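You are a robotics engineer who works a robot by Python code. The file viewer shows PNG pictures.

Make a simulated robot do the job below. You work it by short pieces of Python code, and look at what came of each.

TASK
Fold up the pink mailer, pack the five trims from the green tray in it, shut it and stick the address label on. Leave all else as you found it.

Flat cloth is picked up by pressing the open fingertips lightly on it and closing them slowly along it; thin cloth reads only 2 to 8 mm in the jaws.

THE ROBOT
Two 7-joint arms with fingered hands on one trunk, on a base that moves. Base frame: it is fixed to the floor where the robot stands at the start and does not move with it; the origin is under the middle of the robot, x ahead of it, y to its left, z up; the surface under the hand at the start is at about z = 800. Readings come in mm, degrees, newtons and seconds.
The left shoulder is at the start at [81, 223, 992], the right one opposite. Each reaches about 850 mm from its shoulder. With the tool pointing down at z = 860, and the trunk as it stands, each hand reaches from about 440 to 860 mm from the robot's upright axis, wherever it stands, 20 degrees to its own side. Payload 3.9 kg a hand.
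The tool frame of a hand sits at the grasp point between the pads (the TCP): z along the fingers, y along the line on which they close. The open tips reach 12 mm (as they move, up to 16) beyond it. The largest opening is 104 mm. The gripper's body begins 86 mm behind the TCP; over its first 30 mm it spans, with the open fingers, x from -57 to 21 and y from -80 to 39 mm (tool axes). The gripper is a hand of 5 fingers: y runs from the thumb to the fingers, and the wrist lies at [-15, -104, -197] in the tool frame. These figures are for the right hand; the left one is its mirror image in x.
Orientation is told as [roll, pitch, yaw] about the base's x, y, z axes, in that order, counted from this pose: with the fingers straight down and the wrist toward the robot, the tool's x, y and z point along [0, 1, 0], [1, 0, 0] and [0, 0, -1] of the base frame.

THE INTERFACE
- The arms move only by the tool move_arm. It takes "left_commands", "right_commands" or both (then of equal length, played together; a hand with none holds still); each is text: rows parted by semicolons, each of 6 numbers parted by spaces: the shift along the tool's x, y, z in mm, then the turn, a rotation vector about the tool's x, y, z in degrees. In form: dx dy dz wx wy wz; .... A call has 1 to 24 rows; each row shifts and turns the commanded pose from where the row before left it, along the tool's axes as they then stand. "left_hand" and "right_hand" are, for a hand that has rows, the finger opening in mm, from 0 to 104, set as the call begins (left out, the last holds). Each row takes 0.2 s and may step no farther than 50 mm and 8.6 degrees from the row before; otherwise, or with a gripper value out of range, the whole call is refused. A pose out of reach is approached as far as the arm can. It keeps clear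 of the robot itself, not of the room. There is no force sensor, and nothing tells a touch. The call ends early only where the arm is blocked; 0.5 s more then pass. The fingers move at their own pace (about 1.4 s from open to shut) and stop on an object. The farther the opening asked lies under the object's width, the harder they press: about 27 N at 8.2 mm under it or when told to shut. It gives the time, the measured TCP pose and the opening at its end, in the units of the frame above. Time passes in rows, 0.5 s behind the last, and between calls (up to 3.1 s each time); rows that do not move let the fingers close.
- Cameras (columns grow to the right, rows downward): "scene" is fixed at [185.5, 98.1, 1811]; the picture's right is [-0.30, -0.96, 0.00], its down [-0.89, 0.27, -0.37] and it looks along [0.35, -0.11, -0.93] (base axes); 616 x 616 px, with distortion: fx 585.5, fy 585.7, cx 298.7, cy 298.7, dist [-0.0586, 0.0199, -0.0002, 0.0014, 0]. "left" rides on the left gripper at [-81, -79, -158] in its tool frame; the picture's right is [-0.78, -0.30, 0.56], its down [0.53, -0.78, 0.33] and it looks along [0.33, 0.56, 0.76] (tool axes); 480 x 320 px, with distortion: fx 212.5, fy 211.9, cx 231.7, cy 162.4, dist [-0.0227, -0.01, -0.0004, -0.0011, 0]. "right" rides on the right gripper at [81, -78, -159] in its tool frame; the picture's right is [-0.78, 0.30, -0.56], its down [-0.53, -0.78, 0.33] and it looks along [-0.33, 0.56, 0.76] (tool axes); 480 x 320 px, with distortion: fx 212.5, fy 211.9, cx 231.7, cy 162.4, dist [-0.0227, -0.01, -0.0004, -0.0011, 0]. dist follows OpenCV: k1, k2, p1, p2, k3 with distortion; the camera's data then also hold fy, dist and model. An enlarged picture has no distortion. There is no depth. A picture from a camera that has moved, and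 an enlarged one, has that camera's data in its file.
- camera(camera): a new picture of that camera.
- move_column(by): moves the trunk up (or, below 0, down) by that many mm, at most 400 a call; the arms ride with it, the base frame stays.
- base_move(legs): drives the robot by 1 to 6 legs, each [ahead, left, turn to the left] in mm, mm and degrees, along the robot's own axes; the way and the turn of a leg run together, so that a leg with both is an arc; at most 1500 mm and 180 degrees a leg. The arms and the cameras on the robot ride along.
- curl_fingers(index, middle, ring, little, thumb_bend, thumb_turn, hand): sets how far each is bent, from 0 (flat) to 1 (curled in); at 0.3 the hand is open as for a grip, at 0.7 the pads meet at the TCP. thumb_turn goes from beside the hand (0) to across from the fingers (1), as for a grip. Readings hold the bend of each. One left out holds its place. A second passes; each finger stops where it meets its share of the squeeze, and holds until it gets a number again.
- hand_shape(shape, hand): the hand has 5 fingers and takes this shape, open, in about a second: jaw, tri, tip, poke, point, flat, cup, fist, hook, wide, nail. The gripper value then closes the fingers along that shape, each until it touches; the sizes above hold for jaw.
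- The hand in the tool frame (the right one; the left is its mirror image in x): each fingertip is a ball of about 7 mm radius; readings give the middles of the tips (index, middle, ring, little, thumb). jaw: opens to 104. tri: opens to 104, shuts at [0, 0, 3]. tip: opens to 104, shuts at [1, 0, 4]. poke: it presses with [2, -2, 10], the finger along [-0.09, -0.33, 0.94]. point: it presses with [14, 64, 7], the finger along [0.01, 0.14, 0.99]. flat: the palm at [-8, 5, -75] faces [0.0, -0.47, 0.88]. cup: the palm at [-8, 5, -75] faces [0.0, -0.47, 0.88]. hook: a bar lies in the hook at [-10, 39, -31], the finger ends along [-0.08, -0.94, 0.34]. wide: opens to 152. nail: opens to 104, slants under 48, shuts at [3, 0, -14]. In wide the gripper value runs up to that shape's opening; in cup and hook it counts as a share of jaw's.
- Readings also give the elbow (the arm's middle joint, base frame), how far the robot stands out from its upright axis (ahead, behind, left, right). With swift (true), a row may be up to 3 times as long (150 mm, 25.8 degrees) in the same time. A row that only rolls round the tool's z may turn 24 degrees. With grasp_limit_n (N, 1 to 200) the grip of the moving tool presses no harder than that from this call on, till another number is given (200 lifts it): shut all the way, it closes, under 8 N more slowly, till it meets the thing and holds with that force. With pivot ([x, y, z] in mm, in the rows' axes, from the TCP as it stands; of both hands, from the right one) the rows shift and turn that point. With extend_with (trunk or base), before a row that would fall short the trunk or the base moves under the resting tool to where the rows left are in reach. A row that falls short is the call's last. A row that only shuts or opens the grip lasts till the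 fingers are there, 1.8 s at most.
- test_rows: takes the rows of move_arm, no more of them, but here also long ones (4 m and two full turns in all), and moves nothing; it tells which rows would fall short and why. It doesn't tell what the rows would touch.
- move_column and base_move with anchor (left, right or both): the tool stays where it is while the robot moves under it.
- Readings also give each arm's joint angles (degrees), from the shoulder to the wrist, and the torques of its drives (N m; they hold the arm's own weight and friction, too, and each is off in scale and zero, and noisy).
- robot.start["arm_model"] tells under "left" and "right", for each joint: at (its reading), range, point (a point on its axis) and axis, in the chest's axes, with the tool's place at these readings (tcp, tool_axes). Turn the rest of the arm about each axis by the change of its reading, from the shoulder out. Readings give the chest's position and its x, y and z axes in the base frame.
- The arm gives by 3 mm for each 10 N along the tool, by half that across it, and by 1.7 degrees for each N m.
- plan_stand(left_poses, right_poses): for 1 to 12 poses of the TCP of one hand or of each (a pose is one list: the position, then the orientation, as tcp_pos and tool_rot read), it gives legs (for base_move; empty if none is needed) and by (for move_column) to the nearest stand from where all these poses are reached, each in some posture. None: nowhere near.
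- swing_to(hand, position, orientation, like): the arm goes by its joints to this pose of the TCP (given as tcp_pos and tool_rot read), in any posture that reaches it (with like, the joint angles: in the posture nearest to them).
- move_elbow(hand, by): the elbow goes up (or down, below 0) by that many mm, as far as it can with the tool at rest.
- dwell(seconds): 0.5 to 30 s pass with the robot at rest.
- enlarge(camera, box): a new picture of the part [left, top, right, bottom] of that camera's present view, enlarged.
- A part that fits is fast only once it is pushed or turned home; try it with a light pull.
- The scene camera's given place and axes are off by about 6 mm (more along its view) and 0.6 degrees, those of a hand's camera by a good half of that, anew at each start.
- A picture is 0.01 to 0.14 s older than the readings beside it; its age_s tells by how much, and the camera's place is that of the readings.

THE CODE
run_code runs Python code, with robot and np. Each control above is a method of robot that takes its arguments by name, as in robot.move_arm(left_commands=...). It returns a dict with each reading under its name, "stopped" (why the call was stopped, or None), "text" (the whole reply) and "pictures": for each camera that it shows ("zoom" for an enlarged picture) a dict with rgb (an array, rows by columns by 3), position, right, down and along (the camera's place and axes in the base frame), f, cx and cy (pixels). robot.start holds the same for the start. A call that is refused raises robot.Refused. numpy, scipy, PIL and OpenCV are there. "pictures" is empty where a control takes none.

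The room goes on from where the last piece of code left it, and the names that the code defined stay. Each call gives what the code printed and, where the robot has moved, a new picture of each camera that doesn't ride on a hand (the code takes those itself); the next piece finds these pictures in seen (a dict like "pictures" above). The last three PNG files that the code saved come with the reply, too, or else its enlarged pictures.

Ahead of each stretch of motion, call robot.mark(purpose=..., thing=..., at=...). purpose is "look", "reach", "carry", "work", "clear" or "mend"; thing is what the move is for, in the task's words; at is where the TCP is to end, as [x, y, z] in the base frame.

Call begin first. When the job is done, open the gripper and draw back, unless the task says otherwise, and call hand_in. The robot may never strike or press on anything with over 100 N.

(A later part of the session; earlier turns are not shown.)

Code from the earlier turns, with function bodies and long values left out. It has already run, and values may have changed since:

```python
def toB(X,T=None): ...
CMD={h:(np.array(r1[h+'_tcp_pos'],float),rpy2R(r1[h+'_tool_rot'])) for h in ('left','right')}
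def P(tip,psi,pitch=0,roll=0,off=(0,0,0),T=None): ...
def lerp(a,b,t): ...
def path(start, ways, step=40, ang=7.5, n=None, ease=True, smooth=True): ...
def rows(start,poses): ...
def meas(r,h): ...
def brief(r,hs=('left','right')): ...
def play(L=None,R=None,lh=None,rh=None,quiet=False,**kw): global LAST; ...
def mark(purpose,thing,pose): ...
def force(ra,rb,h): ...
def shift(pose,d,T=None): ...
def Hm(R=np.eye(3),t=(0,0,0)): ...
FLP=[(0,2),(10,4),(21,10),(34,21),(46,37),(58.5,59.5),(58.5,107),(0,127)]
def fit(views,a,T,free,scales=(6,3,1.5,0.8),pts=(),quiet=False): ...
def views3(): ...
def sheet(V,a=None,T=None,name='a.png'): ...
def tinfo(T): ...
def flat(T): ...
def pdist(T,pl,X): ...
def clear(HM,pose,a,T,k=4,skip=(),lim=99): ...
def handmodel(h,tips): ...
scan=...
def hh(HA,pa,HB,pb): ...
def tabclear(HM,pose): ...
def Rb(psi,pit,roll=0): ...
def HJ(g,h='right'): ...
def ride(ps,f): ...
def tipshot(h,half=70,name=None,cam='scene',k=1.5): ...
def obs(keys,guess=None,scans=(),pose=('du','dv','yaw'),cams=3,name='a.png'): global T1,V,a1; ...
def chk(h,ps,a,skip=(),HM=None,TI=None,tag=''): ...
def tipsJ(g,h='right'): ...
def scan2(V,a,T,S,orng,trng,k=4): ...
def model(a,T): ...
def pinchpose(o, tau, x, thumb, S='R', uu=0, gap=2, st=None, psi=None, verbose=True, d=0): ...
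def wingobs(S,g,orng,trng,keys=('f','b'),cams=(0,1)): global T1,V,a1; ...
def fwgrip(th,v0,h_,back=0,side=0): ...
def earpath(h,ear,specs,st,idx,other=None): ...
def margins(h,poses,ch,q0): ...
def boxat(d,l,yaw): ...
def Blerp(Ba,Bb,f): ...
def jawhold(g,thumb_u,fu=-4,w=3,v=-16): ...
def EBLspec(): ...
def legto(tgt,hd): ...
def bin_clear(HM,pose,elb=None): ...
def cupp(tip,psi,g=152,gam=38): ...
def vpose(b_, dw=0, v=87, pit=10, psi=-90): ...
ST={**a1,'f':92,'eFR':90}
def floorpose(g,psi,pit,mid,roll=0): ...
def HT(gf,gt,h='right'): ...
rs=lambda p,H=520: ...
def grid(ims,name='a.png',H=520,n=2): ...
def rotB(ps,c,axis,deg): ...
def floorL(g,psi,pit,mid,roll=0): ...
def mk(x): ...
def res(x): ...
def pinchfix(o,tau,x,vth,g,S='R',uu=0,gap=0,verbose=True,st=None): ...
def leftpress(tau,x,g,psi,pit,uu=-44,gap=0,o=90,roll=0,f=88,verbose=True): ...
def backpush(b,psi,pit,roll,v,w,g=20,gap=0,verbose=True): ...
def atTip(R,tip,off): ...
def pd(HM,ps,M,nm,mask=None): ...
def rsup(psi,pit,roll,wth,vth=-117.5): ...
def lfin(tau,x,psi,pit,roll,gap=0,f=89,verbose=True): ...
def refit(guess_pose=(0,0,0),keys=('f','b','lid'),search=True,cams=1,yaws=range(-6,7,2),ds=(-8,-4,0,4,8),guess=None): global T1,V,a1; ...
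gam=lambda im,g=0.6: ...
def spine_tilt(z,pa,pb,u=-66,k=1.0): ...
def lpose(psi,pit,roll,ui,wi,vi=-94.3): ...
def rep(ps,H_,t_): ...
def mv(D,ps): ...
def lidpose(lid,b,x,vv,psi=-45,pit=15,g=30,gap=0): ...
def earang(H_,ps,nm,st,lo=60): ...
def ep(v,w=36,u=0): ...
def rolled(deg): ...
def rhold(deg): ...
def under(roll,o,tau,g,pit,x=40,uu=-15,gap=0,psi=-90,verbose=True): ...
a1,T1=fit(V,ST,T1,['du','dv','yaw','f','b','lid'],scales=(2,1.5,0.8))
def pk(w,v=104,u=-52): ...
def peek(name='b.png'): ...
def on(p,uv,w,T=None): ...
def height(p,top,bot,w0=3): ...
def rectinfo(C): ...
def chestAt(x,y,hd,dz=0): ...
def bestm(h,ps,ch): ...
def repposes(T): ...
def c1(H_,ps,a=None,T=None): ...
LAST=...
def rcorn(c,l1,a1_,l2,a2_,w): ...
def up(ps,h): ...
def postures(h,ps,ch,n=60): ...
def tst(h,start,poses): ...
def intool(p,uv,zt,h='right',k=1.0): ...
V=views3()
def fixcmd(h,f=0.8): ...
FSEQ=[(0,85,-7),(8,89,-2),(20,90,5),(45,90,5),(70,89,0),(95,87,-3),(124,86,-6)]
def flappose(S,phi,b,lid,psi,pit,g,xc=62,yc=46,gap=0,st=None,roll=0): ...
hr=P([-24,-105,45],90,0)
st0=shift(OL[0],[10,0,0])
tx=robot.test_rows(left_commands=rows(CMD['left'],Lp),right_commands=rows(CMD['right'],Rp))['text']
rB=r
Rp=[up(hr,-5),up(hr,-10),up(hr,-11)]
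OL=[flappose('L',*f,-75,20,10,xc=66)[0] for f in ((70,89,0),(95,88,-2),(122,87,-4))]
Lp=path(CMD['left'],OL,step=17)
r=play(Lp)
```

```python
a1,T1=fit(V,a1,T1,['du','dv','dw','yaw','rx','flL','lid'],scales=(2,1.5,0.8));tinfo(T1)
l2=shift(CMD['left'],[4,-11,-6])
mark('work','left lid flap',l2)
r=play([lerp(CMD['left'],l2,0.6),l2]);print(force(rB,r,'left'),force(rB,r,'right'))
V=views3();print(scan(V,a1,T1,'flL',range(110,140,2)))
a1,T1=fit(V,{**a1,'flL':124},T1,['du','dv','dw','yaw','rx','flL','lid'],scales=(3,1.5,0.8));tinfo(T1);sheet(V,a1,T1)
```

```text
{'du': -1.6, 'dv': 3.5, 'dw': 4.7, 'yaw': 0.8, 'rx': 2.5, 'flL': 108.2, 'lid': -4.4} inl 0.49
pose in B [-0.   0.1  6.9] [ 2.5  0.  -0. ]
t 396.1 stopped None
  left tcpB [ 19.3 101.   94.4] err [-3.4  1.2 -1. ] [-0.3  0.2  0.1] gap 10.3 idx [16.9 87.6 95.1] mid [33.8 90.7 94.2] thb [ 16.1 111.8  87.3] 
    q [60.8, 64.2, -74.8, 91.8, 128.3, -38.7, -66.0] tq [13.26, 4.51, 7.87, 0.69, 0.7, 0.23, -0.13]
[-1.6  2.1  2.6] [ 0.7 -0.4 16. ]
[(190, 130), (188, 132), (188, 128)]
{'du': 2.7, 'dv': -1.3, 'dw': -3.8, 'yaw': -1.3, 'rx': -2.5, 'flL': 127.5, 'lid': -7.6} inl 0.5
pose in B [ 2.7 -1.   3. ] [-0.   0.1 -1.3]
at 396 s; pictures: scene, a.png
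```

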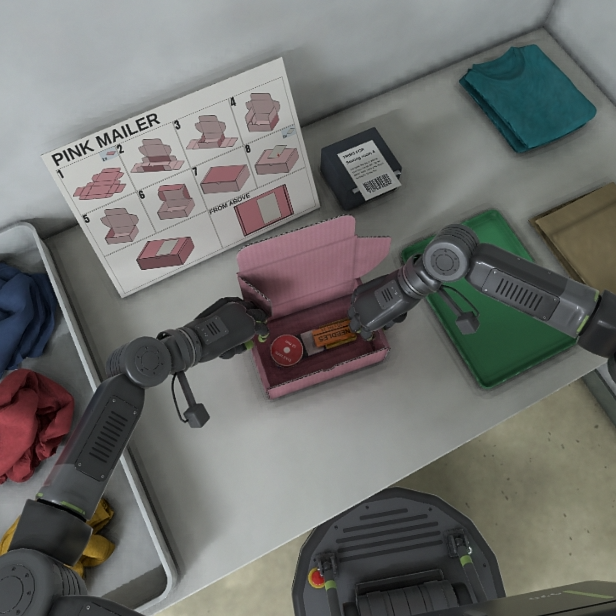

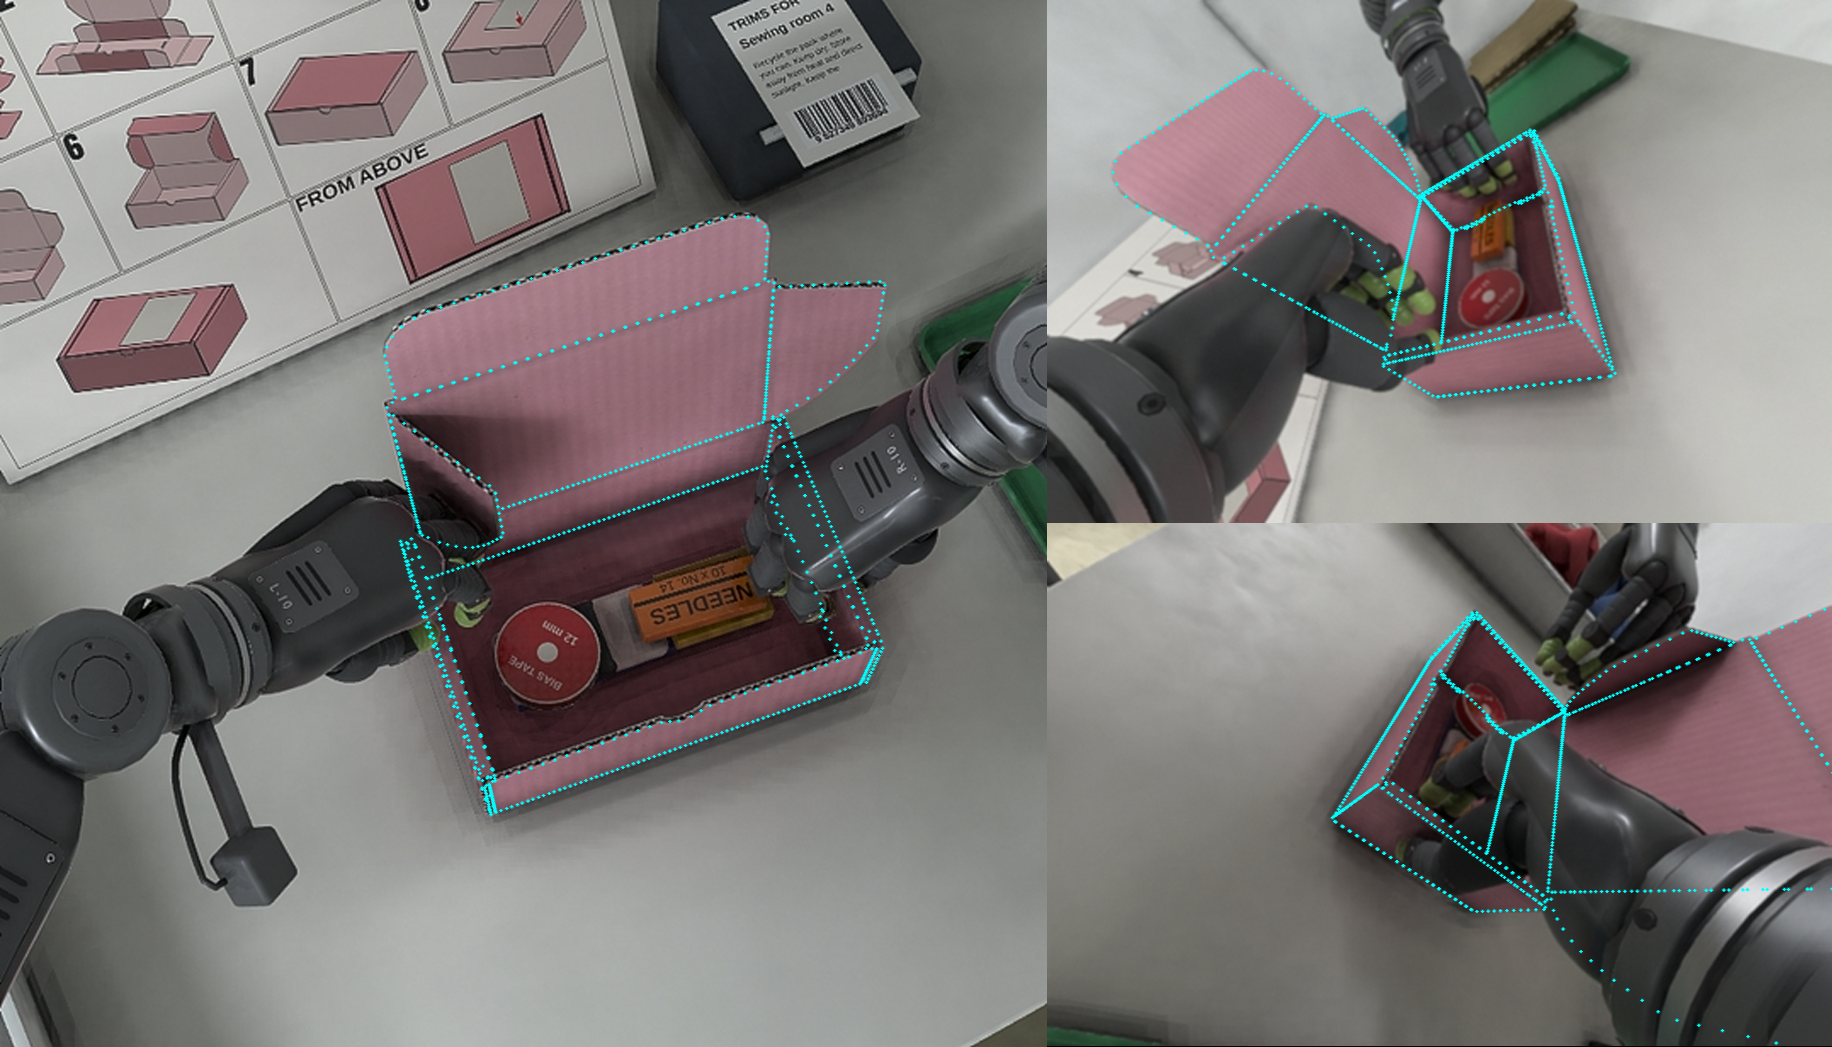

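```python
B=flat(T1);ST.update(flL=97,b=88,lid=-5)
hl=P([-69.5,22,46],0,-12)
Lp=path(CMD['left'],[P([-12,122,108],-62,15),P([-62,55,108],-15,-6),up(hl,42),hl],step=34,ang=8.3)
HRp=handmodel('right',LAST['right_fingertips']);rp=meas(LAST,'right')
print(len(Lp),[c1(HJ(12 if i<3 else 34,'left'),a)[:2] for i,a in enumerate(Lp)],[hh(HJ(34,'left'),a,HRp,rp)[0] for a in Lp])
Rp=[up(hr,-11),up(hr,-11),up(hr,-11),up(hr,-6),up(hr,-1)]
tx=tst('left',CMD['left'],Lp);print(tx)
if tx.startswith('every'):
    mark('reach','front wall of the pink mailer',hl)
    r=play(Lp,Rp,lh=34);rA=r
    obs(['flL','lid','b'],scans=[('lid',range(-16,10,2)),('flL',range(80,116,3))],cams=3)
```

```text
12 [(-9.2, 'mid1'), (-3.4, 'mid1'), (-1.3, 'ring1'), (-7.6, 'ring2'), (-0.4, 'ring2'), (5.4, 'lit1'), (11.9, 'lit1'), (20.8, 'lit1'), (28.6, 'idx3'), (18.8, 'idx3'), (14.7, 'mid3'), (14.7, 'mid3')] [132.1, 140.3, 133.8, 124.5, 115.9, 107.8, 100.5, 93.3, 81.4, 67.7, 58.5, 57.1]
every row is in reach
t 398.9 stopped None
  left tcpB [-68.8  23.3  46. ] err [0.7 1.3 0. ] [ 0.2 -0.1  0.1] gap 34.9 idx [-46.8  16.6  37.1] mid [-46.9  35.1  37.4] thb [-93.9  23.1  47.8] 
    q [70.4, 42.7, -89.4, 115.7, 44.7, -82.8, 87.1] tq [13.26, 1.82, 6.47, 0.89, -0.57, -0.01, -0.05]
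  right tcpB [ -23.5 -105.8   44. ] err [ 1.1 -1.7  0. ] [-0.1 -0.2  0.2] gap 2.8 idx [-27.5 -97.9  40.4] mid [-13.  -97.1  39.6] thb [ -23.6 -116.1   40.4] 
    q [69.9, 15.2, -80.1, 66.5, 101.0, -64.4, -61.5] tq [18.59, -1.05, 6.0, 2.13, 0.52, 0.64, 0.04]
lid [(190, -4), (138, -6), (128, -2)]
flL [(196, 92), (193, 95), (192, 89)]
{'du': 5.9, 'dv': -0.9, 'yaw': -2.1, 'flL': 85.6, 'lid': -10.6, 'b': 93.8} inl 0.39
at 399 s; pictures: scene, a.png
```

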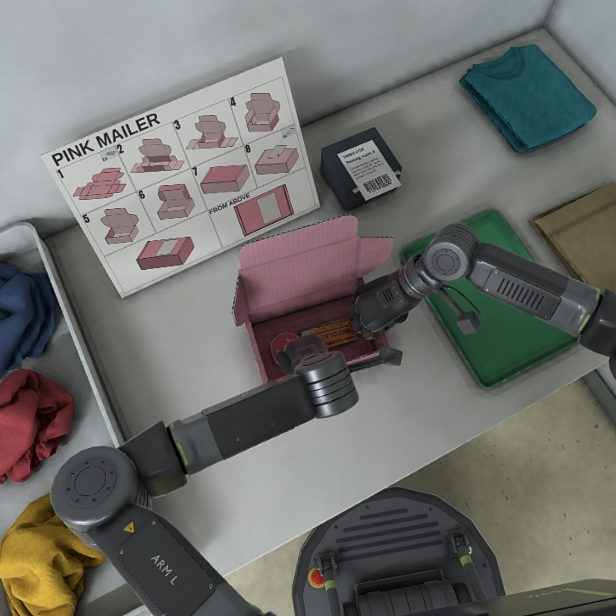

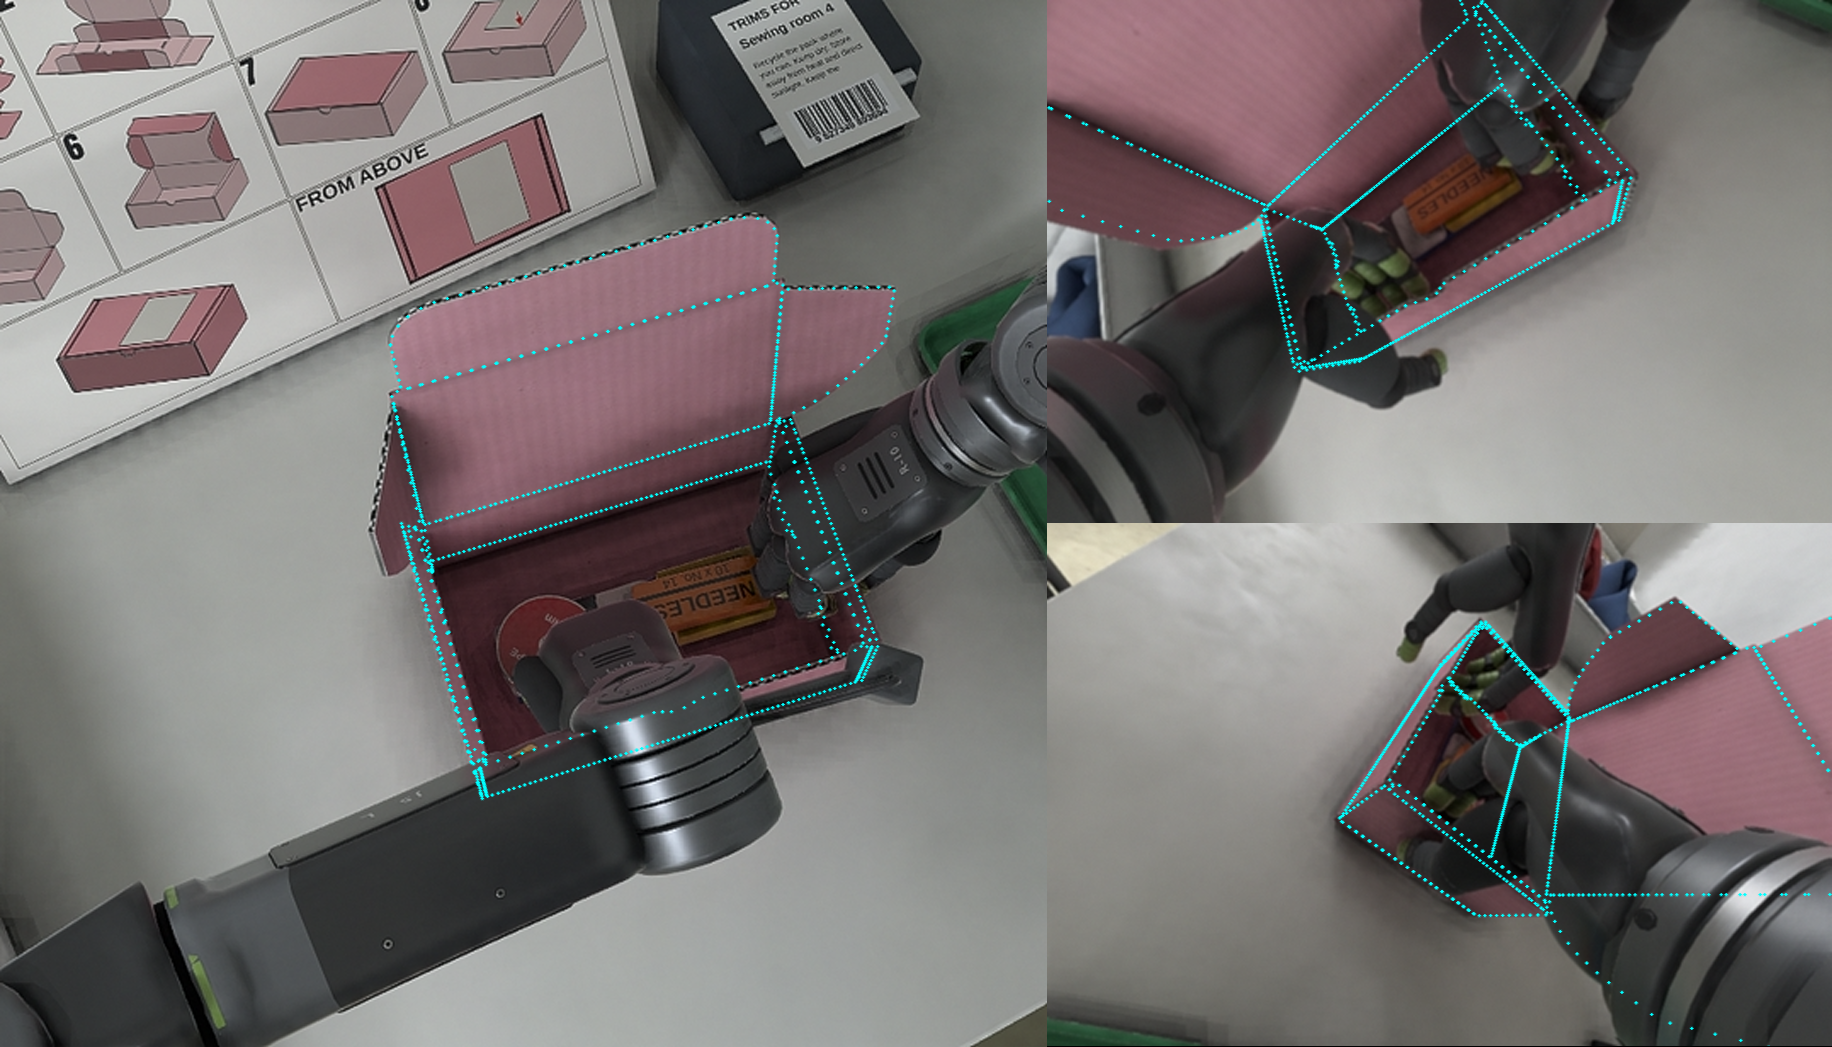

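```python
a1,T1=fit(V,{**a1,'b':88,'lid':-6},T1,['du','dv','yaw','flL','lid'],scales=(2,1.5,0.8));tinfo(T1)
a2,T2=fit(V[:1],a1,T1,['du','dv','yaw','flL','lid','b'],scales=(2,1.5,0.8));tinfo(T2)
B=flat(T1);ST.update(flL=86,b=88,lid=float(a1['lid']))
hl=P([-70.5,22,46],0,-12)
mark('reach','front wall of the pink mailer',hl)
r=play([hl],quiet=True);r=play([hl],lh=0,quiet=True);rB=r;brief(r)
FS2=[(0,88,ST['lid']),(8,89,0),(20,90,4),(45,90,3),(70,90,0),(95,89,-3),(115,88,-5),(132,88,-7)]
OR=[flappose('R',*f,psi,18,10,xc=xc)[0] for f,psi,xc in zip(FS2,(56,57,58,60,62,62,60,58),(66,66,66,66,66,65,63,60))]
print([toB(o[0]).round().tolist() for o in OR])
```

```text
{'du': -3.8, 'dv': -0.5, 'yaw': 0.6, 'flL': 84.8, 'lid': -3.6} inl 0.38
pose in B [ 2.1 -1.2  2.2] [ 0.   0.  -1.5]
{'du': 6.4, 'dv': 0.6, 'yaw': -0.6, 'flL': 86.1, 'lid': -13.0, 'b': 96.1} inl 0.47
pose in B [ 8.5 -0.7  2.2] [ 0.  0. -2.]
t 401.9 stopped None
  left tcpB [-70.9  22.2  45.3] err [-0.4  0.2 -0.7] [0.2 0.1 0. ] gap 4.1 idx [-61.9  14.3  40.1] mid [-62.3  34.   41.1] thb [-74.6  20.9  44. ] 
    q [70.4, 43.1, -89.5, 115.4, 44.8, -81.7, 85.5] tq [13.65, 2.11, 7.21, 1.23, -0.59, 0.19, 0.07]
  right tcpB [ -23. -105.   44.] err [ 1.1 -1.5  0. ] [-0.3 -0.3  0.2] gap 2.7 idx [-28.5 -97.   40.1] mid [-12.7 -96.1  39.6] thb [ -21.8 -116.1   41. ] 
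    q [69.9, 15.2, -80.1, 66.5, 101.0, -64.3, -61.5] tq [18.71, -0.83, 5.97, 2.06, 0.45, 0.56, 0.03]
[[98.0, -168.0, 93.0], [73.0, -158.0, 135.0], [54.0, -157.0, 135.0], [34.0, -162.0, 94.0], [24.0, -148.0, 96.0], [3.0, -129.0, 100.0], [8.0, -112.0, 100.0], [14.0, -98.0, 97.0]]
at 402 s; pictures: scene
```

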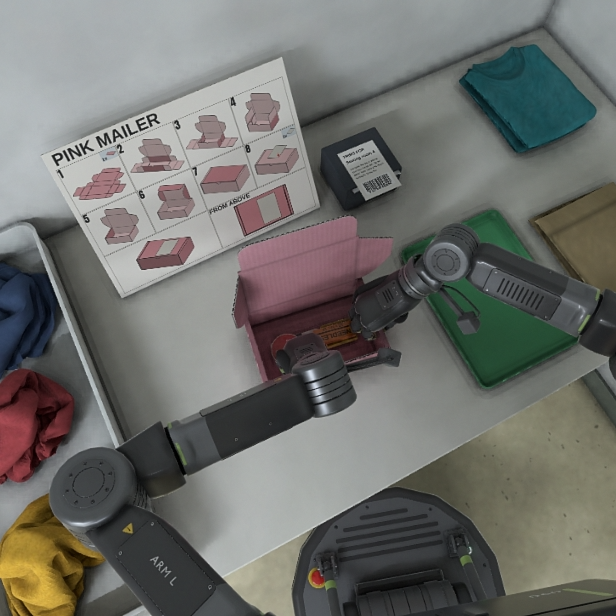

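```python
OR[1]=P([78,-171,94],57,18);OR[2]=P([55,-169,94],58,18)
st0=shift(OR[0],[10,0,0])
Rp=[CMD['right']]*2+path(CMD['right'],[up(hr,52),P([-5,-185,105],72,8),P([55,-215,98],60,15),P([108,-208,93],55,18),st0],step=38,ang=8)
HLp=handmodel('left',LAST['left_fingertips']);lp=meas(LAST,'left')
print(len(Rp),[c1(HJ(30),a)[:2] for a in Rp],[hh(HJ(20),a,HLp,lp)[0] for a in Rp+OR])
tx=tst('right',CMD['right'],Rp+OR);print(tx)
if tx.startswith('every'):
    mark('reach','right lid flap',st0)
    r=play(R=Rp[:6],rh=28,quiet=True);r=play([hl]*3+[up(hl,-4),up(hl,-8)],Rp[6:],rh=10);print(force(rB,r,'left'));rA=r
    refit(keys=('lid','flL','flR'),yaws=range(-4,5,2),ds=(-4,-2,0,2,4),cams=3)
```

```text
12 [(10.5, 'th3'), (10.5, 'th3'), (10.5, 'th3'), (17.6, 'idx3'), (20.7, 'idx3'), (29.6, 'lit2'), (19.0, 'lit2'), (11.7, 'ring1'), (15.7, 'idx1'), (27.4, 'idx1'), (19.7, 'palm'), (11.4, 'palm')] [51.8, 51.8, 50.5, 58.7, 87.2, 106.8, 130.3, 162.8, 176.3, 176.6, 156.0, 144.4, 140.3, 138.6, 133.9, 129.5, 119.5, 101.7, 79.6, 60.5]
every row is in reach
t 406.6 stopped None
  left tcpB [-69.6  21.3  45. ] err [ 0.9 -0.7  7. ] [ 0.1 -0.5  0. ] gap 4.0 idx [-61.2  13.2  40.1] mid [-60.6  32.1  41.2] thb [-73.1  20.8  43.4] 
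    q [70.0, 43.1, -89.4, 115.2, 44.1, -81.2, 85.5] tq [8.94, 1.39, 3.47, -0.31, 0.25, 0.43, 0.0]
  right tcpB [ 105.6 -169.3   91.7] err [-2.3 -0.9 -0.9] [-0.  0. -0.] gap 9.6 idx [ 107.  -155.2   91.2] mid [ 121.4 -164.7   91.8] thb [ 100.1 -178.3   84.4] 
    q [67.8, 20.0, -69.5, 56.8, 103.3, -43.5, -49.2] tq [20.33, 0.26, 5.92, 3.54, 0.47, 0.86, 0.06]
[-0.6  2.1 13.3]
{'du': -0.1, 'dv': -0.6, 'yaw': 0.1, 'lid': -4.1, 'flL': 82.9, 'flR': 6.1} inl 0.45
pose in B [-2.1  1.4  2.2] [0.  0.  2.1]
at 407 s; pictures: scene, a.png
```

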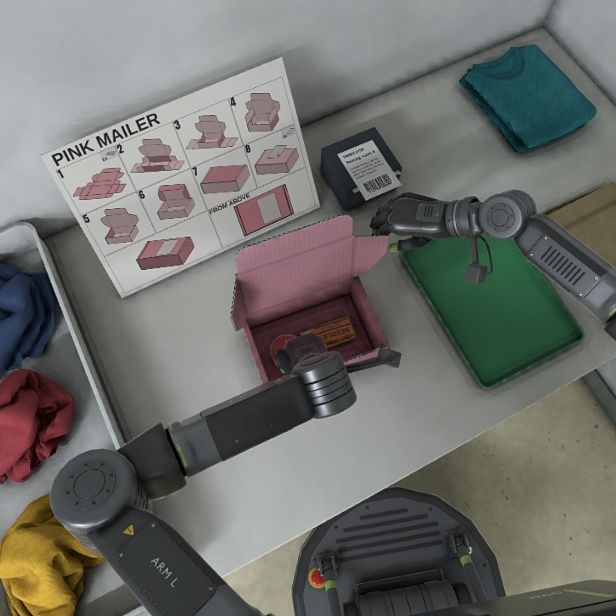

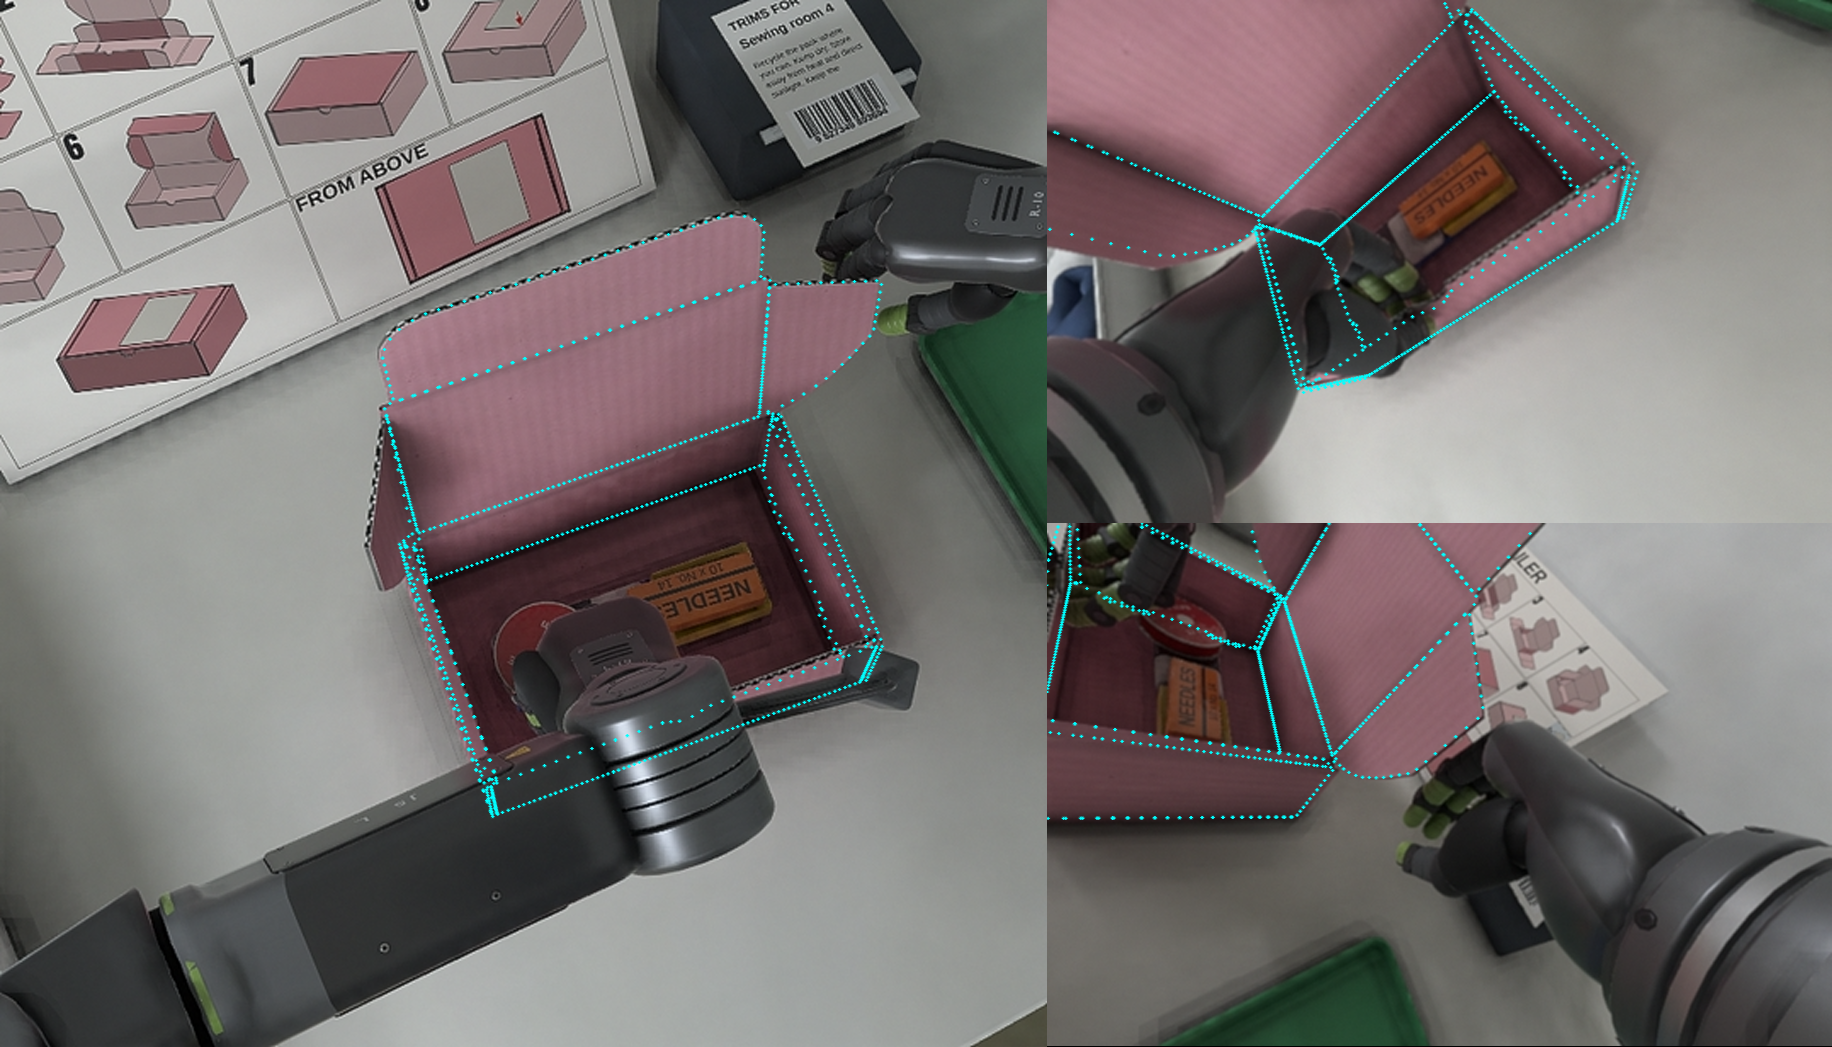

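```python
import inspect
np.set_printoptions(precision=1,suppress=True)
B=flat(T1); ST['flL']=84; ST['flR']=5
refit(keys=('f','b','lid','flL','flR'),search=False)
print({k:round(float(a1[k]),1) for k in ('f','b','lid','flL','flR')})
for o in OR:
    try: print(toB(o[0][0][None],B)[0] if isinstance(o[0],tuple) else toB(o[0][None],B)[0], o[1:] if isinstance(o[0],tuple) else '')
    except Exception as e: print(e,o)
print(toB(CMD['right'][0][None],B),toB(CMD['left'][0][None],B))
```

```text
{'du': 10.0, 'dv': 0.2, 'yaw': 0.4, 'f': 86.4, 'b': 97.9, 'lid': -14.7, 'flL': 83.0, 'flR': 6.8} inl 0.64
pose in B [10.   0.2  2.2] [0.  0.  0.4]
{'f': 86.4, 'b': 97.9, 'lid': -14.7, 'flL': 83.0, 'flR': 6.8}
[  93.8 -173.3   92.6] 
[  73.8 -175.2   94. ] 
[  50.9 -172.3   94. ] 
[  29.8 -164.6   94.2] 
[  20.6 -149.8   95.7] 
[   0.3 -130.4   99.9] 
[   5.5 -113.4   99.9] 
[ 12.2 -99.8  97.4] 
[[ 103.8 -173.7   92.6]] [[-67.6  23.1  38. ]]
at 407 s; pictures: a.png
```

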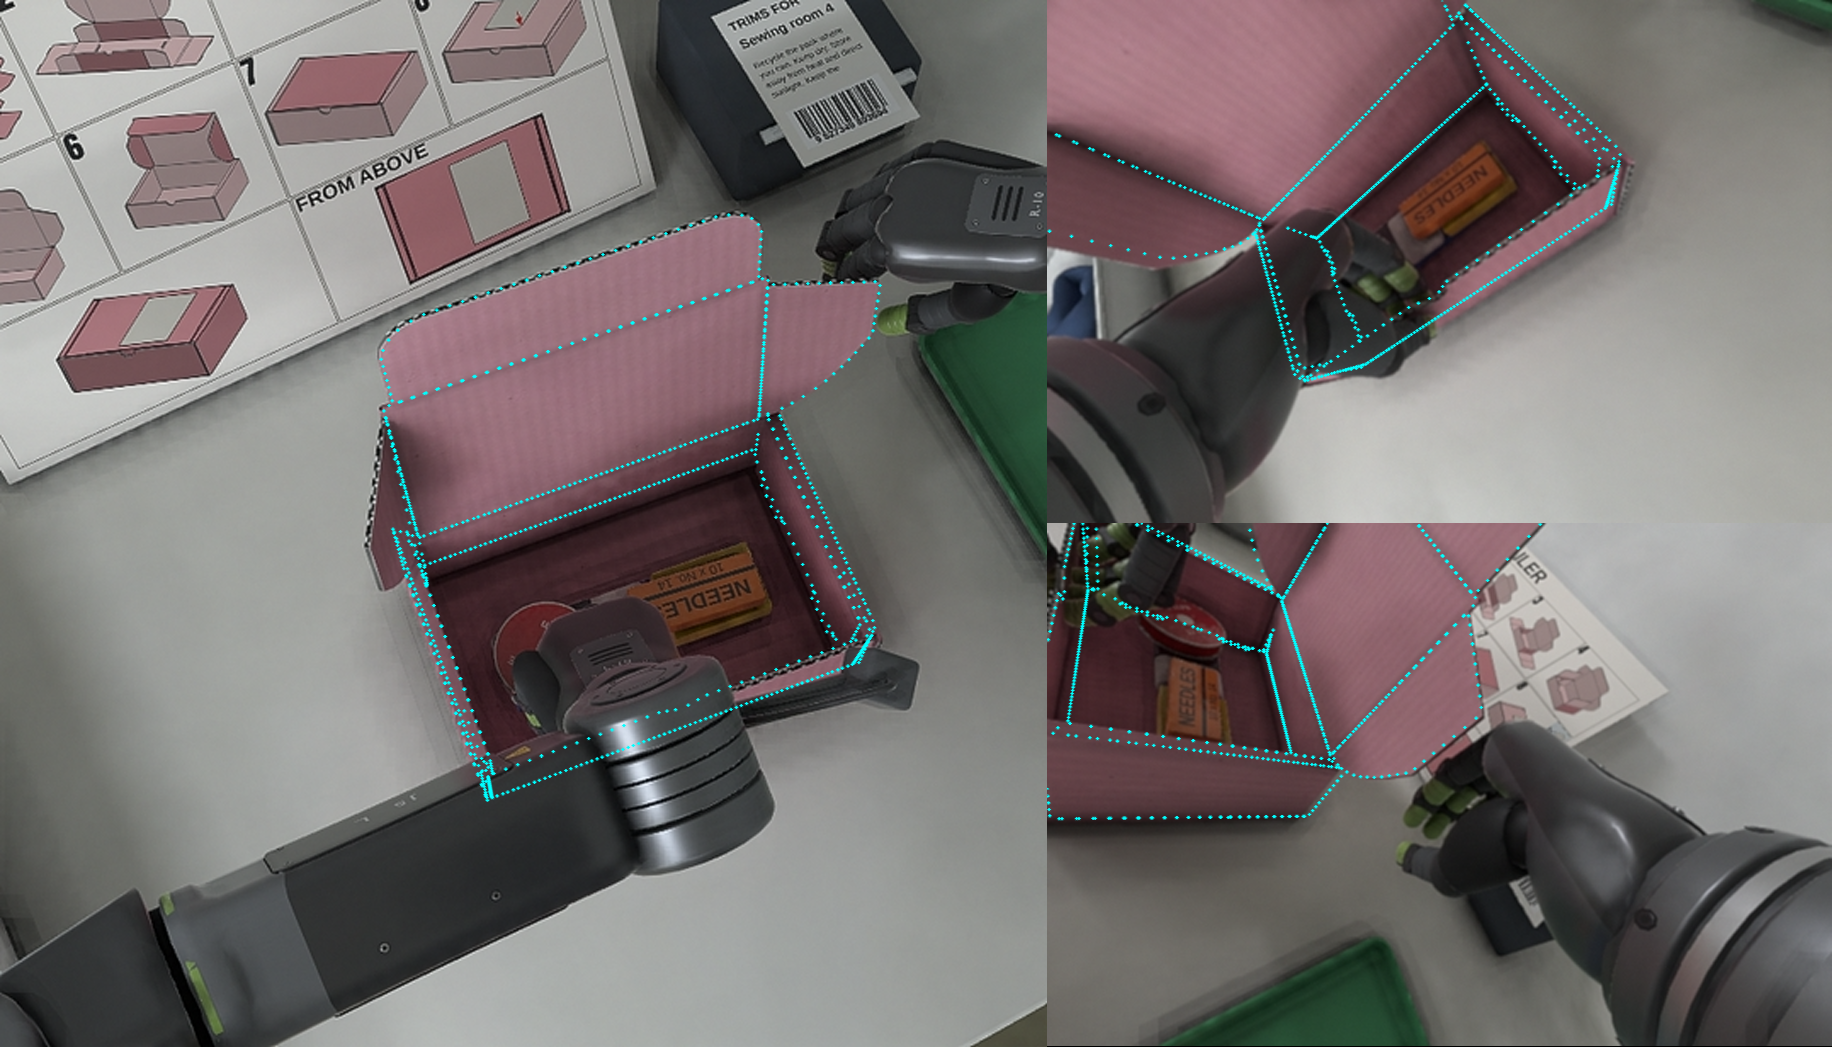

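```python
refit(keys=('f','lid','flL','flR'),search=False)
print({k:round(float(a1[k]),1) for k in ('f','b','lid','flL','flR')})
def psipit(R,T=None):
    T=B if T is None else T
    Rl=T[:3,:3].T@R;y=Rl[:,1];z=Rl[:,2]
    x=Rl[:,0];psi=np.degrees(np.arctan2(x[1],x[0]))-90
    return round(psi,1),round(float(np.degrees(np.arcsin(np.clip(y[2],-1,1)))),1),round(float(np.degrees(np.arcsin(x[2]))),1)
for o in OR: print(toB(o[0][None],B)[0],psipit(o[1]))
print(psipit(CMD['right'][1]),psipit(CMD['left'][1]))
print(FLP)
H10=HJ(10,'right')
for o in OR:
    best=None
    for phi in range(0,150,2):
        a={**ST,'flR':phi};M=model(a,B);Tp,pl=M['flR'];X=H10[0]@o[1].T+o[0];d,Xl=pdist(Tp,pl,X);d=d-H10[1]-0.9
        if d.min()>0 and (Xl[d.argmin(),2]<0): best=(phi,H10[2][d.argmin()],Xl[d.argmin()].round(0));break
    print(best,clear(H10,o,ST,B,2,skip=('flR',)))
```

```text
{'du': 1.4, 'dv': 0.4, 'yaw': 0.6, 'f': 105.3, 'lid': -3.5, 'flL': 83.5, 'flR': 9.9} inl 0.54
pose in B [1.4 0.4 2.2] [0.  0.  0.6]
{'f': 105.3, 'b': 88.0, 'lid': -3.5, 'flL': 83.5, 'flR': 9.9}
[  93.8 -173.3   92.6] (np.float64(53.9), 18.0, 0.0)
[  73.8 -175.2   94. ] (np.float64(54.9), 18.0, 0.0)
[  50.9 -172.3   94. ] (np.float64(55.9), 18.0, 0.0)
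[  29.8 -164.6   94.2] (np.float64(57.9), 18.0, 0.0)
[  20.6 -149.8   95.7] (np.float64(59.9), 18.0, 0.0)
[   0.3 -130.4   99.9] (np.float64(59.9), 18.0, 0.0)
[   5.5 -113.4   99.9] (np.float64(57.9), 18.0, 0.0)
[ 12.2 -99.8  97.4] (np.float64(55.9), 18.0, 0.0)
(np.float64(53.9), 18.0, 0.0) (np.float64(-2.1), -12.0, 0.0)
[(0, 2), (10, 4), (21, 10), (34, 21), (46, 37), (58.5, 59.5), (58.5, 107), (0, 127)]
(0, 'idx1', array([ 64.,  93., -11.])) [(47.5, 'idx1', 'lid', 'out', (65, -148)), (47.5, 'idx2', 'lid', 'out', (65, -148))]
(16, 'idx1', array([66., 92., -9.])) [(43.7, 'idx1', 'lid', 'out', (65, -149)), (43.7, 'idx2', 'lid', 'out', (65, -149))]
(34, 'idx1', array([ 63.,  79., -10.])) [(42.2, 'mid1', 'lid', 'out', (62, -148)), (42.2, 'mid2', 'lid', 'out', (62, -148))]
(54, 'idx1', array([ 58.,  61., -10.])) [(38.2, 'mid1', 'lid', 'in', (60, -139)), (38.2, 'mid2', 'lid', 'in', (60, -139))]
(72, 'idx1', array([ 57.,  61., -10.])) [(30.9, 'idx3', 'oR', 'out', (94, 21)), (30.9, 'idx3', 'sR', 'out', (-27, 21))]
(92, 'mid1', array([ 51.,  63., -10.])) [(24.2, 'idx3', 'oR', 'out', (98, 1)), (24.2, 'idx3', 'sR', 'out', (-8, 1))]
(114, 'mid1', array([ 45.,  64., -11.])) [(20.1, 'th3', 'oR', 'out', (92, 0)), (20.1, 'th3', 'sR', 'out', (-15, 0))]
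(132, 'mid1', array([ 42.,  62., -10.])) [(13.2, 'th3', 'oR', 'out', (89, 5)), (13.2, 'th3', 'sR', 'out', (-1, 5))]
at 407 s; pictures: a.png
```

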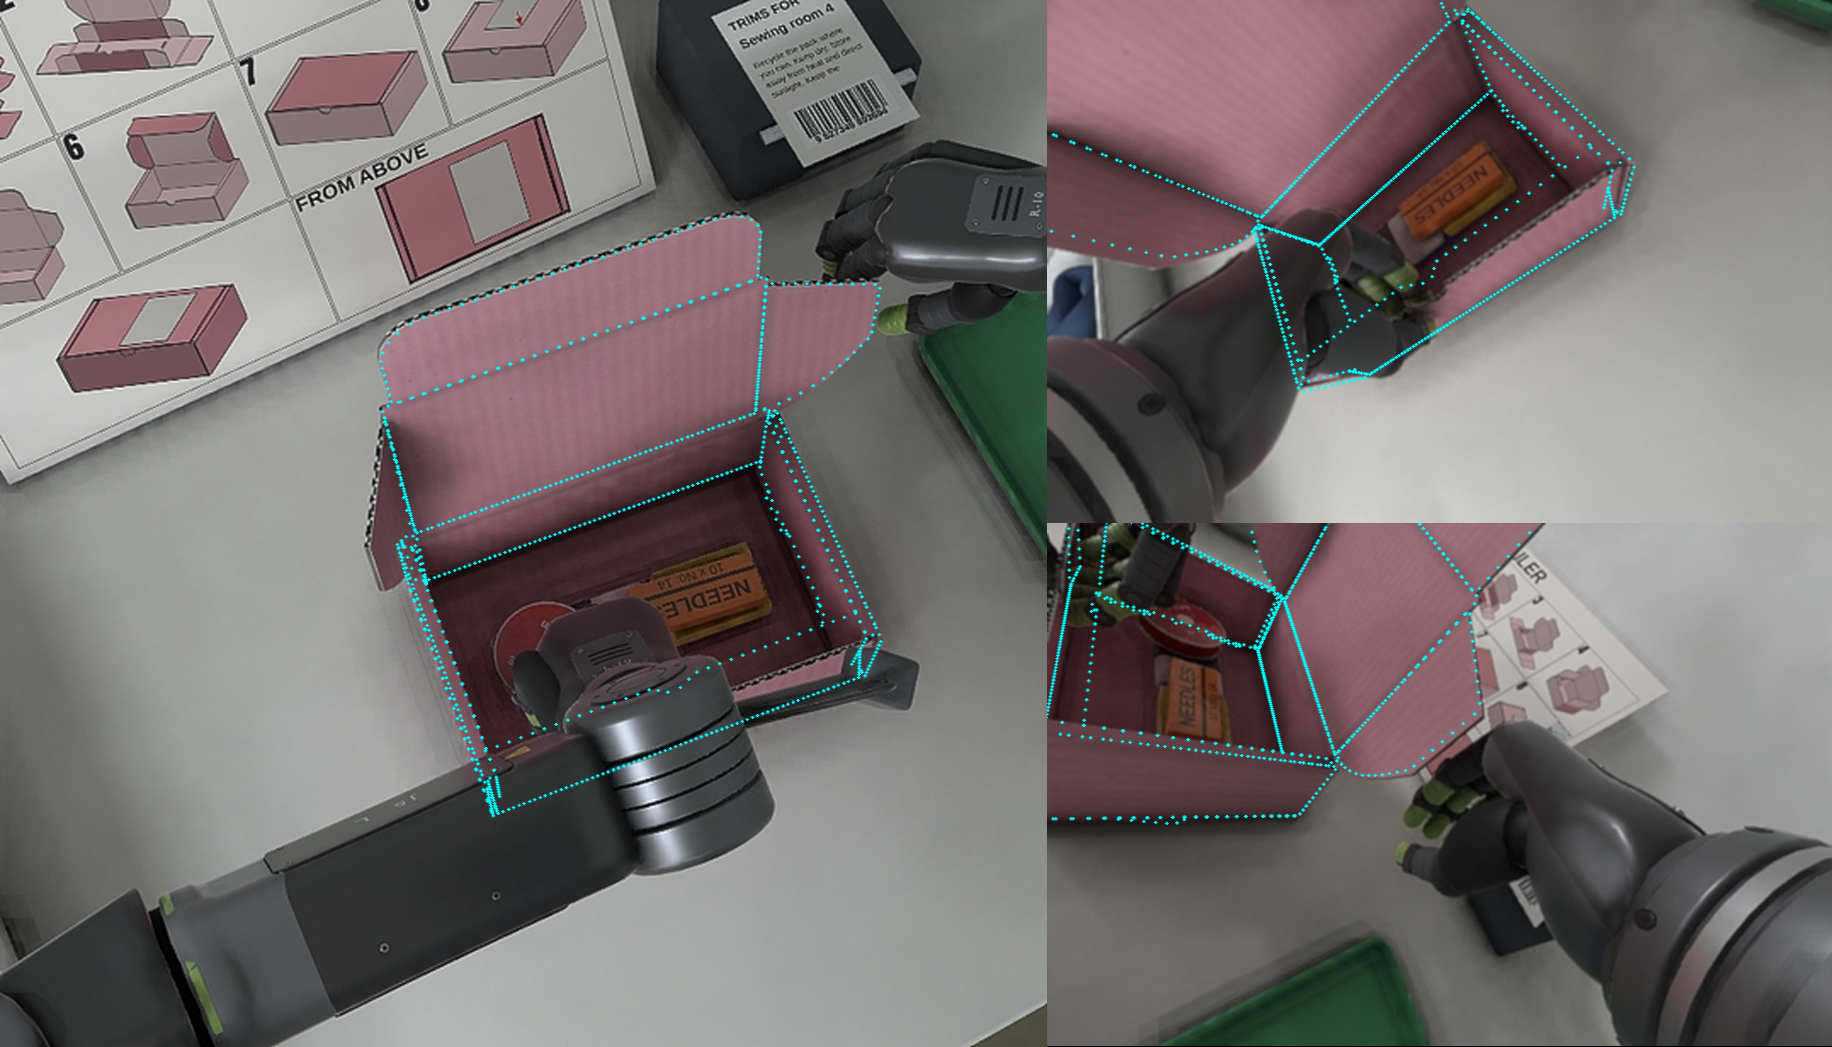

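```python
OR2=[P(t,ps_,18) for t,ps_ in zip([(96,-170,93),(76,-171,94),(53,-169,94),(32,-162,94),(21,-148,96),(3,-129,99),(8,-112,98),(14,-98,95)],[55,56,57,59,61,61,59,57])]
rA=LAST
pp=path(CMD['right'],OR2[:5],step=16,ang=5)
print(len(pp),tst('right',CMD['right'],pp+path(pp[-1],OR2[5:],step=14)))
mark('work','right lid flap of the mailer',OR2[-1])
r=play(R=pp)
print(force(rA,r,'right'),force(rA,r,'left'))
refit(keys=('lid','flL','flR'),search=False,guess={'flR':72})
```

```text
7 every row is in reach
t 408.5 stopped None
  right tcpB [  20.4 -151.2   95.8] err [-0.6 -3.2 -0.2] [ 0.1 -0.  -0.4] gap 10.1 idx [  20.6 -137.1   95.3] mid [  35.7 -145.4   95.9] thb [  14.3 -160.1   89.1] 
    q [65.5, 30.2, -73.5, 79.6, 99.7, -40.7, -40.5] tq [17.77, -0.27, 7.04, 4.24, 0.8, 0.63, 0.02]
[ 1.4 -1.4  0.7] [-0.8  0.3 -0.1]
{'du': 7.6, 'dv': 0.7, 'yaw': -0.8, 'lid': 13.6, 'flL': 84.3, 'flR': 65.4} inl 0.45
pose in B [7.6 0.7 2.2] [ 0.   0.  -0.8]
at 409 s; pictures: scene, a.png
```

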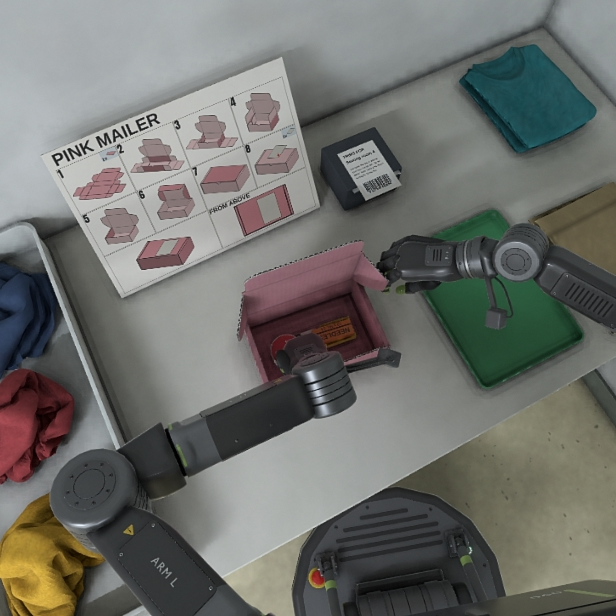

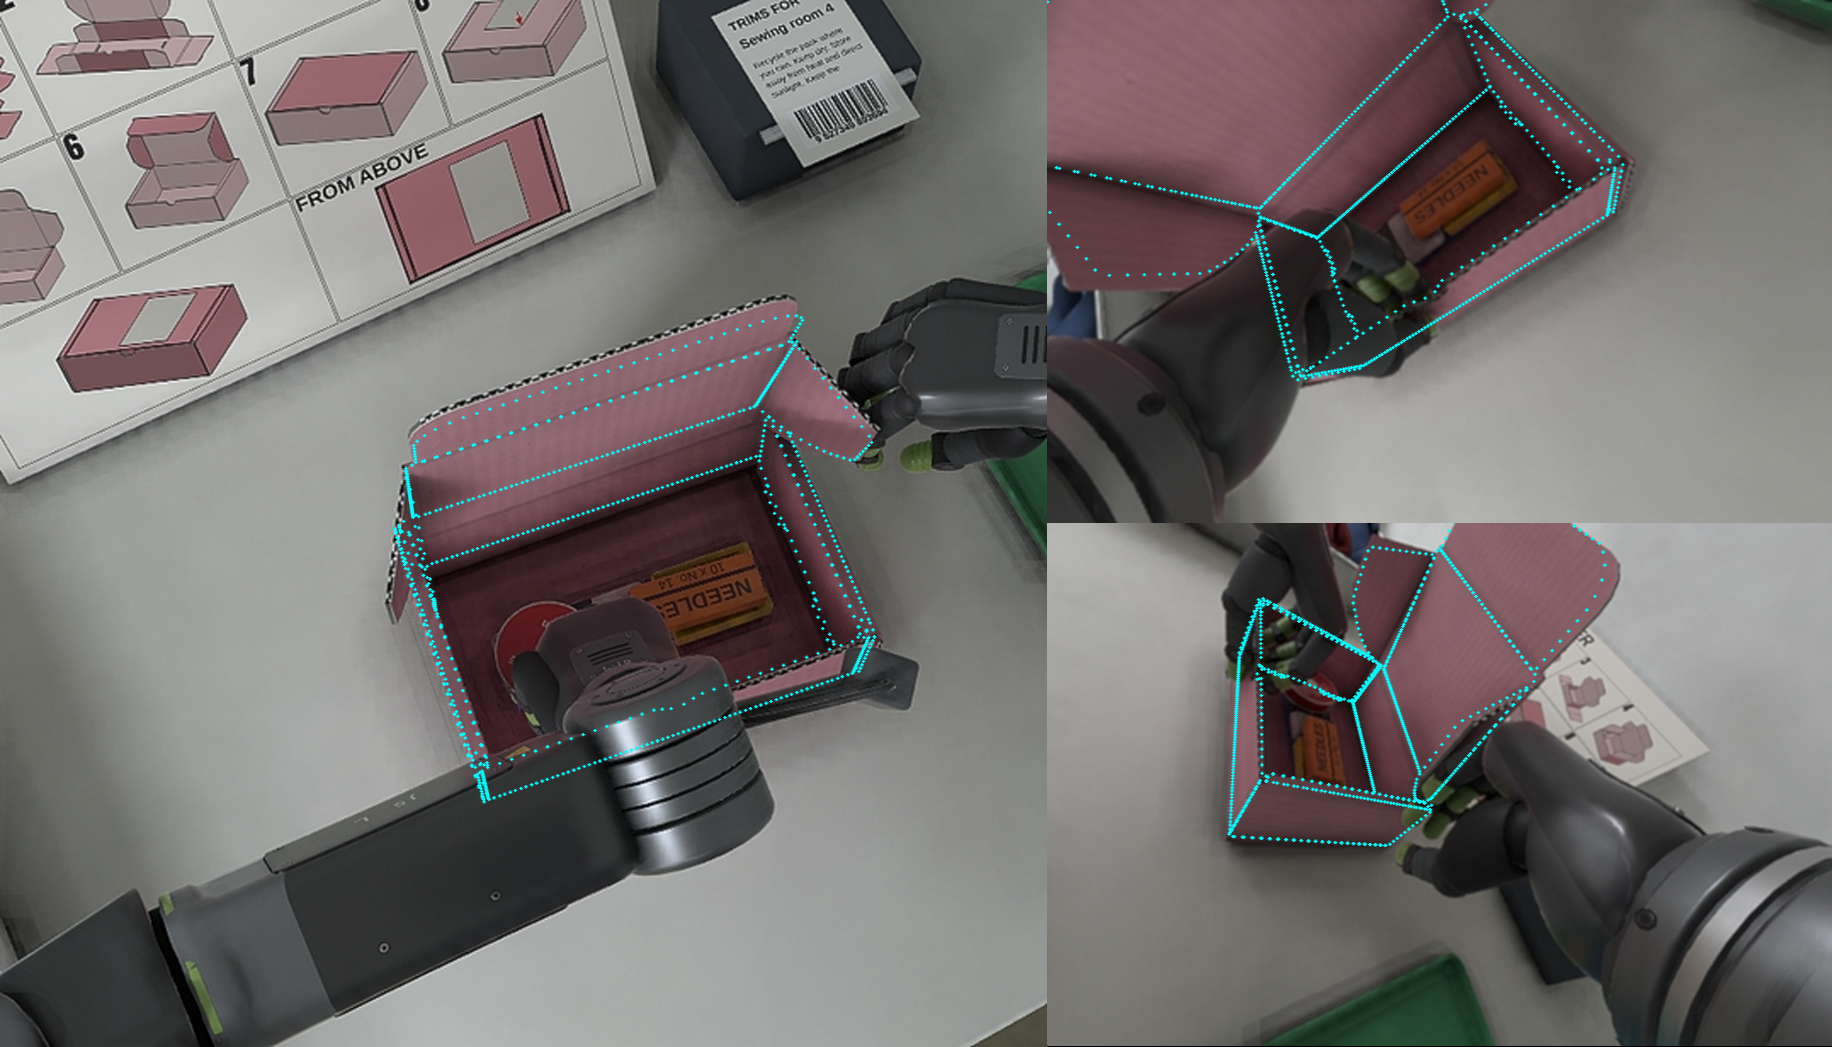

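```python
a={**ST,'flR':65,'lid':12,'tuck':-5}
a1,T1=fit(V[:1],a,B@Hm(t=(0,0,2.2)),['b','lid','tuck','flL','flR'],scales=(3,1.5,0.8));sheet(V,a1,T1)
for lid in (12,6,0):
  print('lid',lid)
  for o in OR2[4:]:
    best=None
    for phi in range(40,170,2):
        a={**ST,'flR':phi,'lid':lid,'b':a1['b']};M=model(a,B);Tp,pl=M['flR'];X=H10[0]@o[1].T+o[0];d,Xl=pdist(Tp,pl,X);d=d-H10[1]-0.9
        if d.min()>0 and (Xl[d.argmin(),2]<0): best=(phi,H10[2][d.argmin()],Xl[d.argmin()].round(0));break
    print('  ',best)
```

```text
{'b': 90.1, 'lid': 7.4, 'tuck': -1.3, 'flL': 83.7, 'flR': 63.6} inl 0.58
lid 12
   (64, 'idx1', array([ 36.,  74., -10.]))
   (100, 'mid1', array([ 24.,  74., -10.]))
   None
   None
lid 6
   (68, 'idx1', array([ 42.,  70., -10.]))
   (98, 'mid1', array([ 32.,  71., -10.]))
   (130, 'mid1', array([ 27.,  69., -10.]))
   None
lid 0
   (72, 'idx1', array([ 48.,  66., -11.]))
   (96, 'mid1', array([ 39.,  67., -10.]))
   (122, 'mid1', array([34., 66., -9.]))
   (154, 'ring1', array([ 16.,  67., -10.]))
at 409 s; pictures: a.png
```

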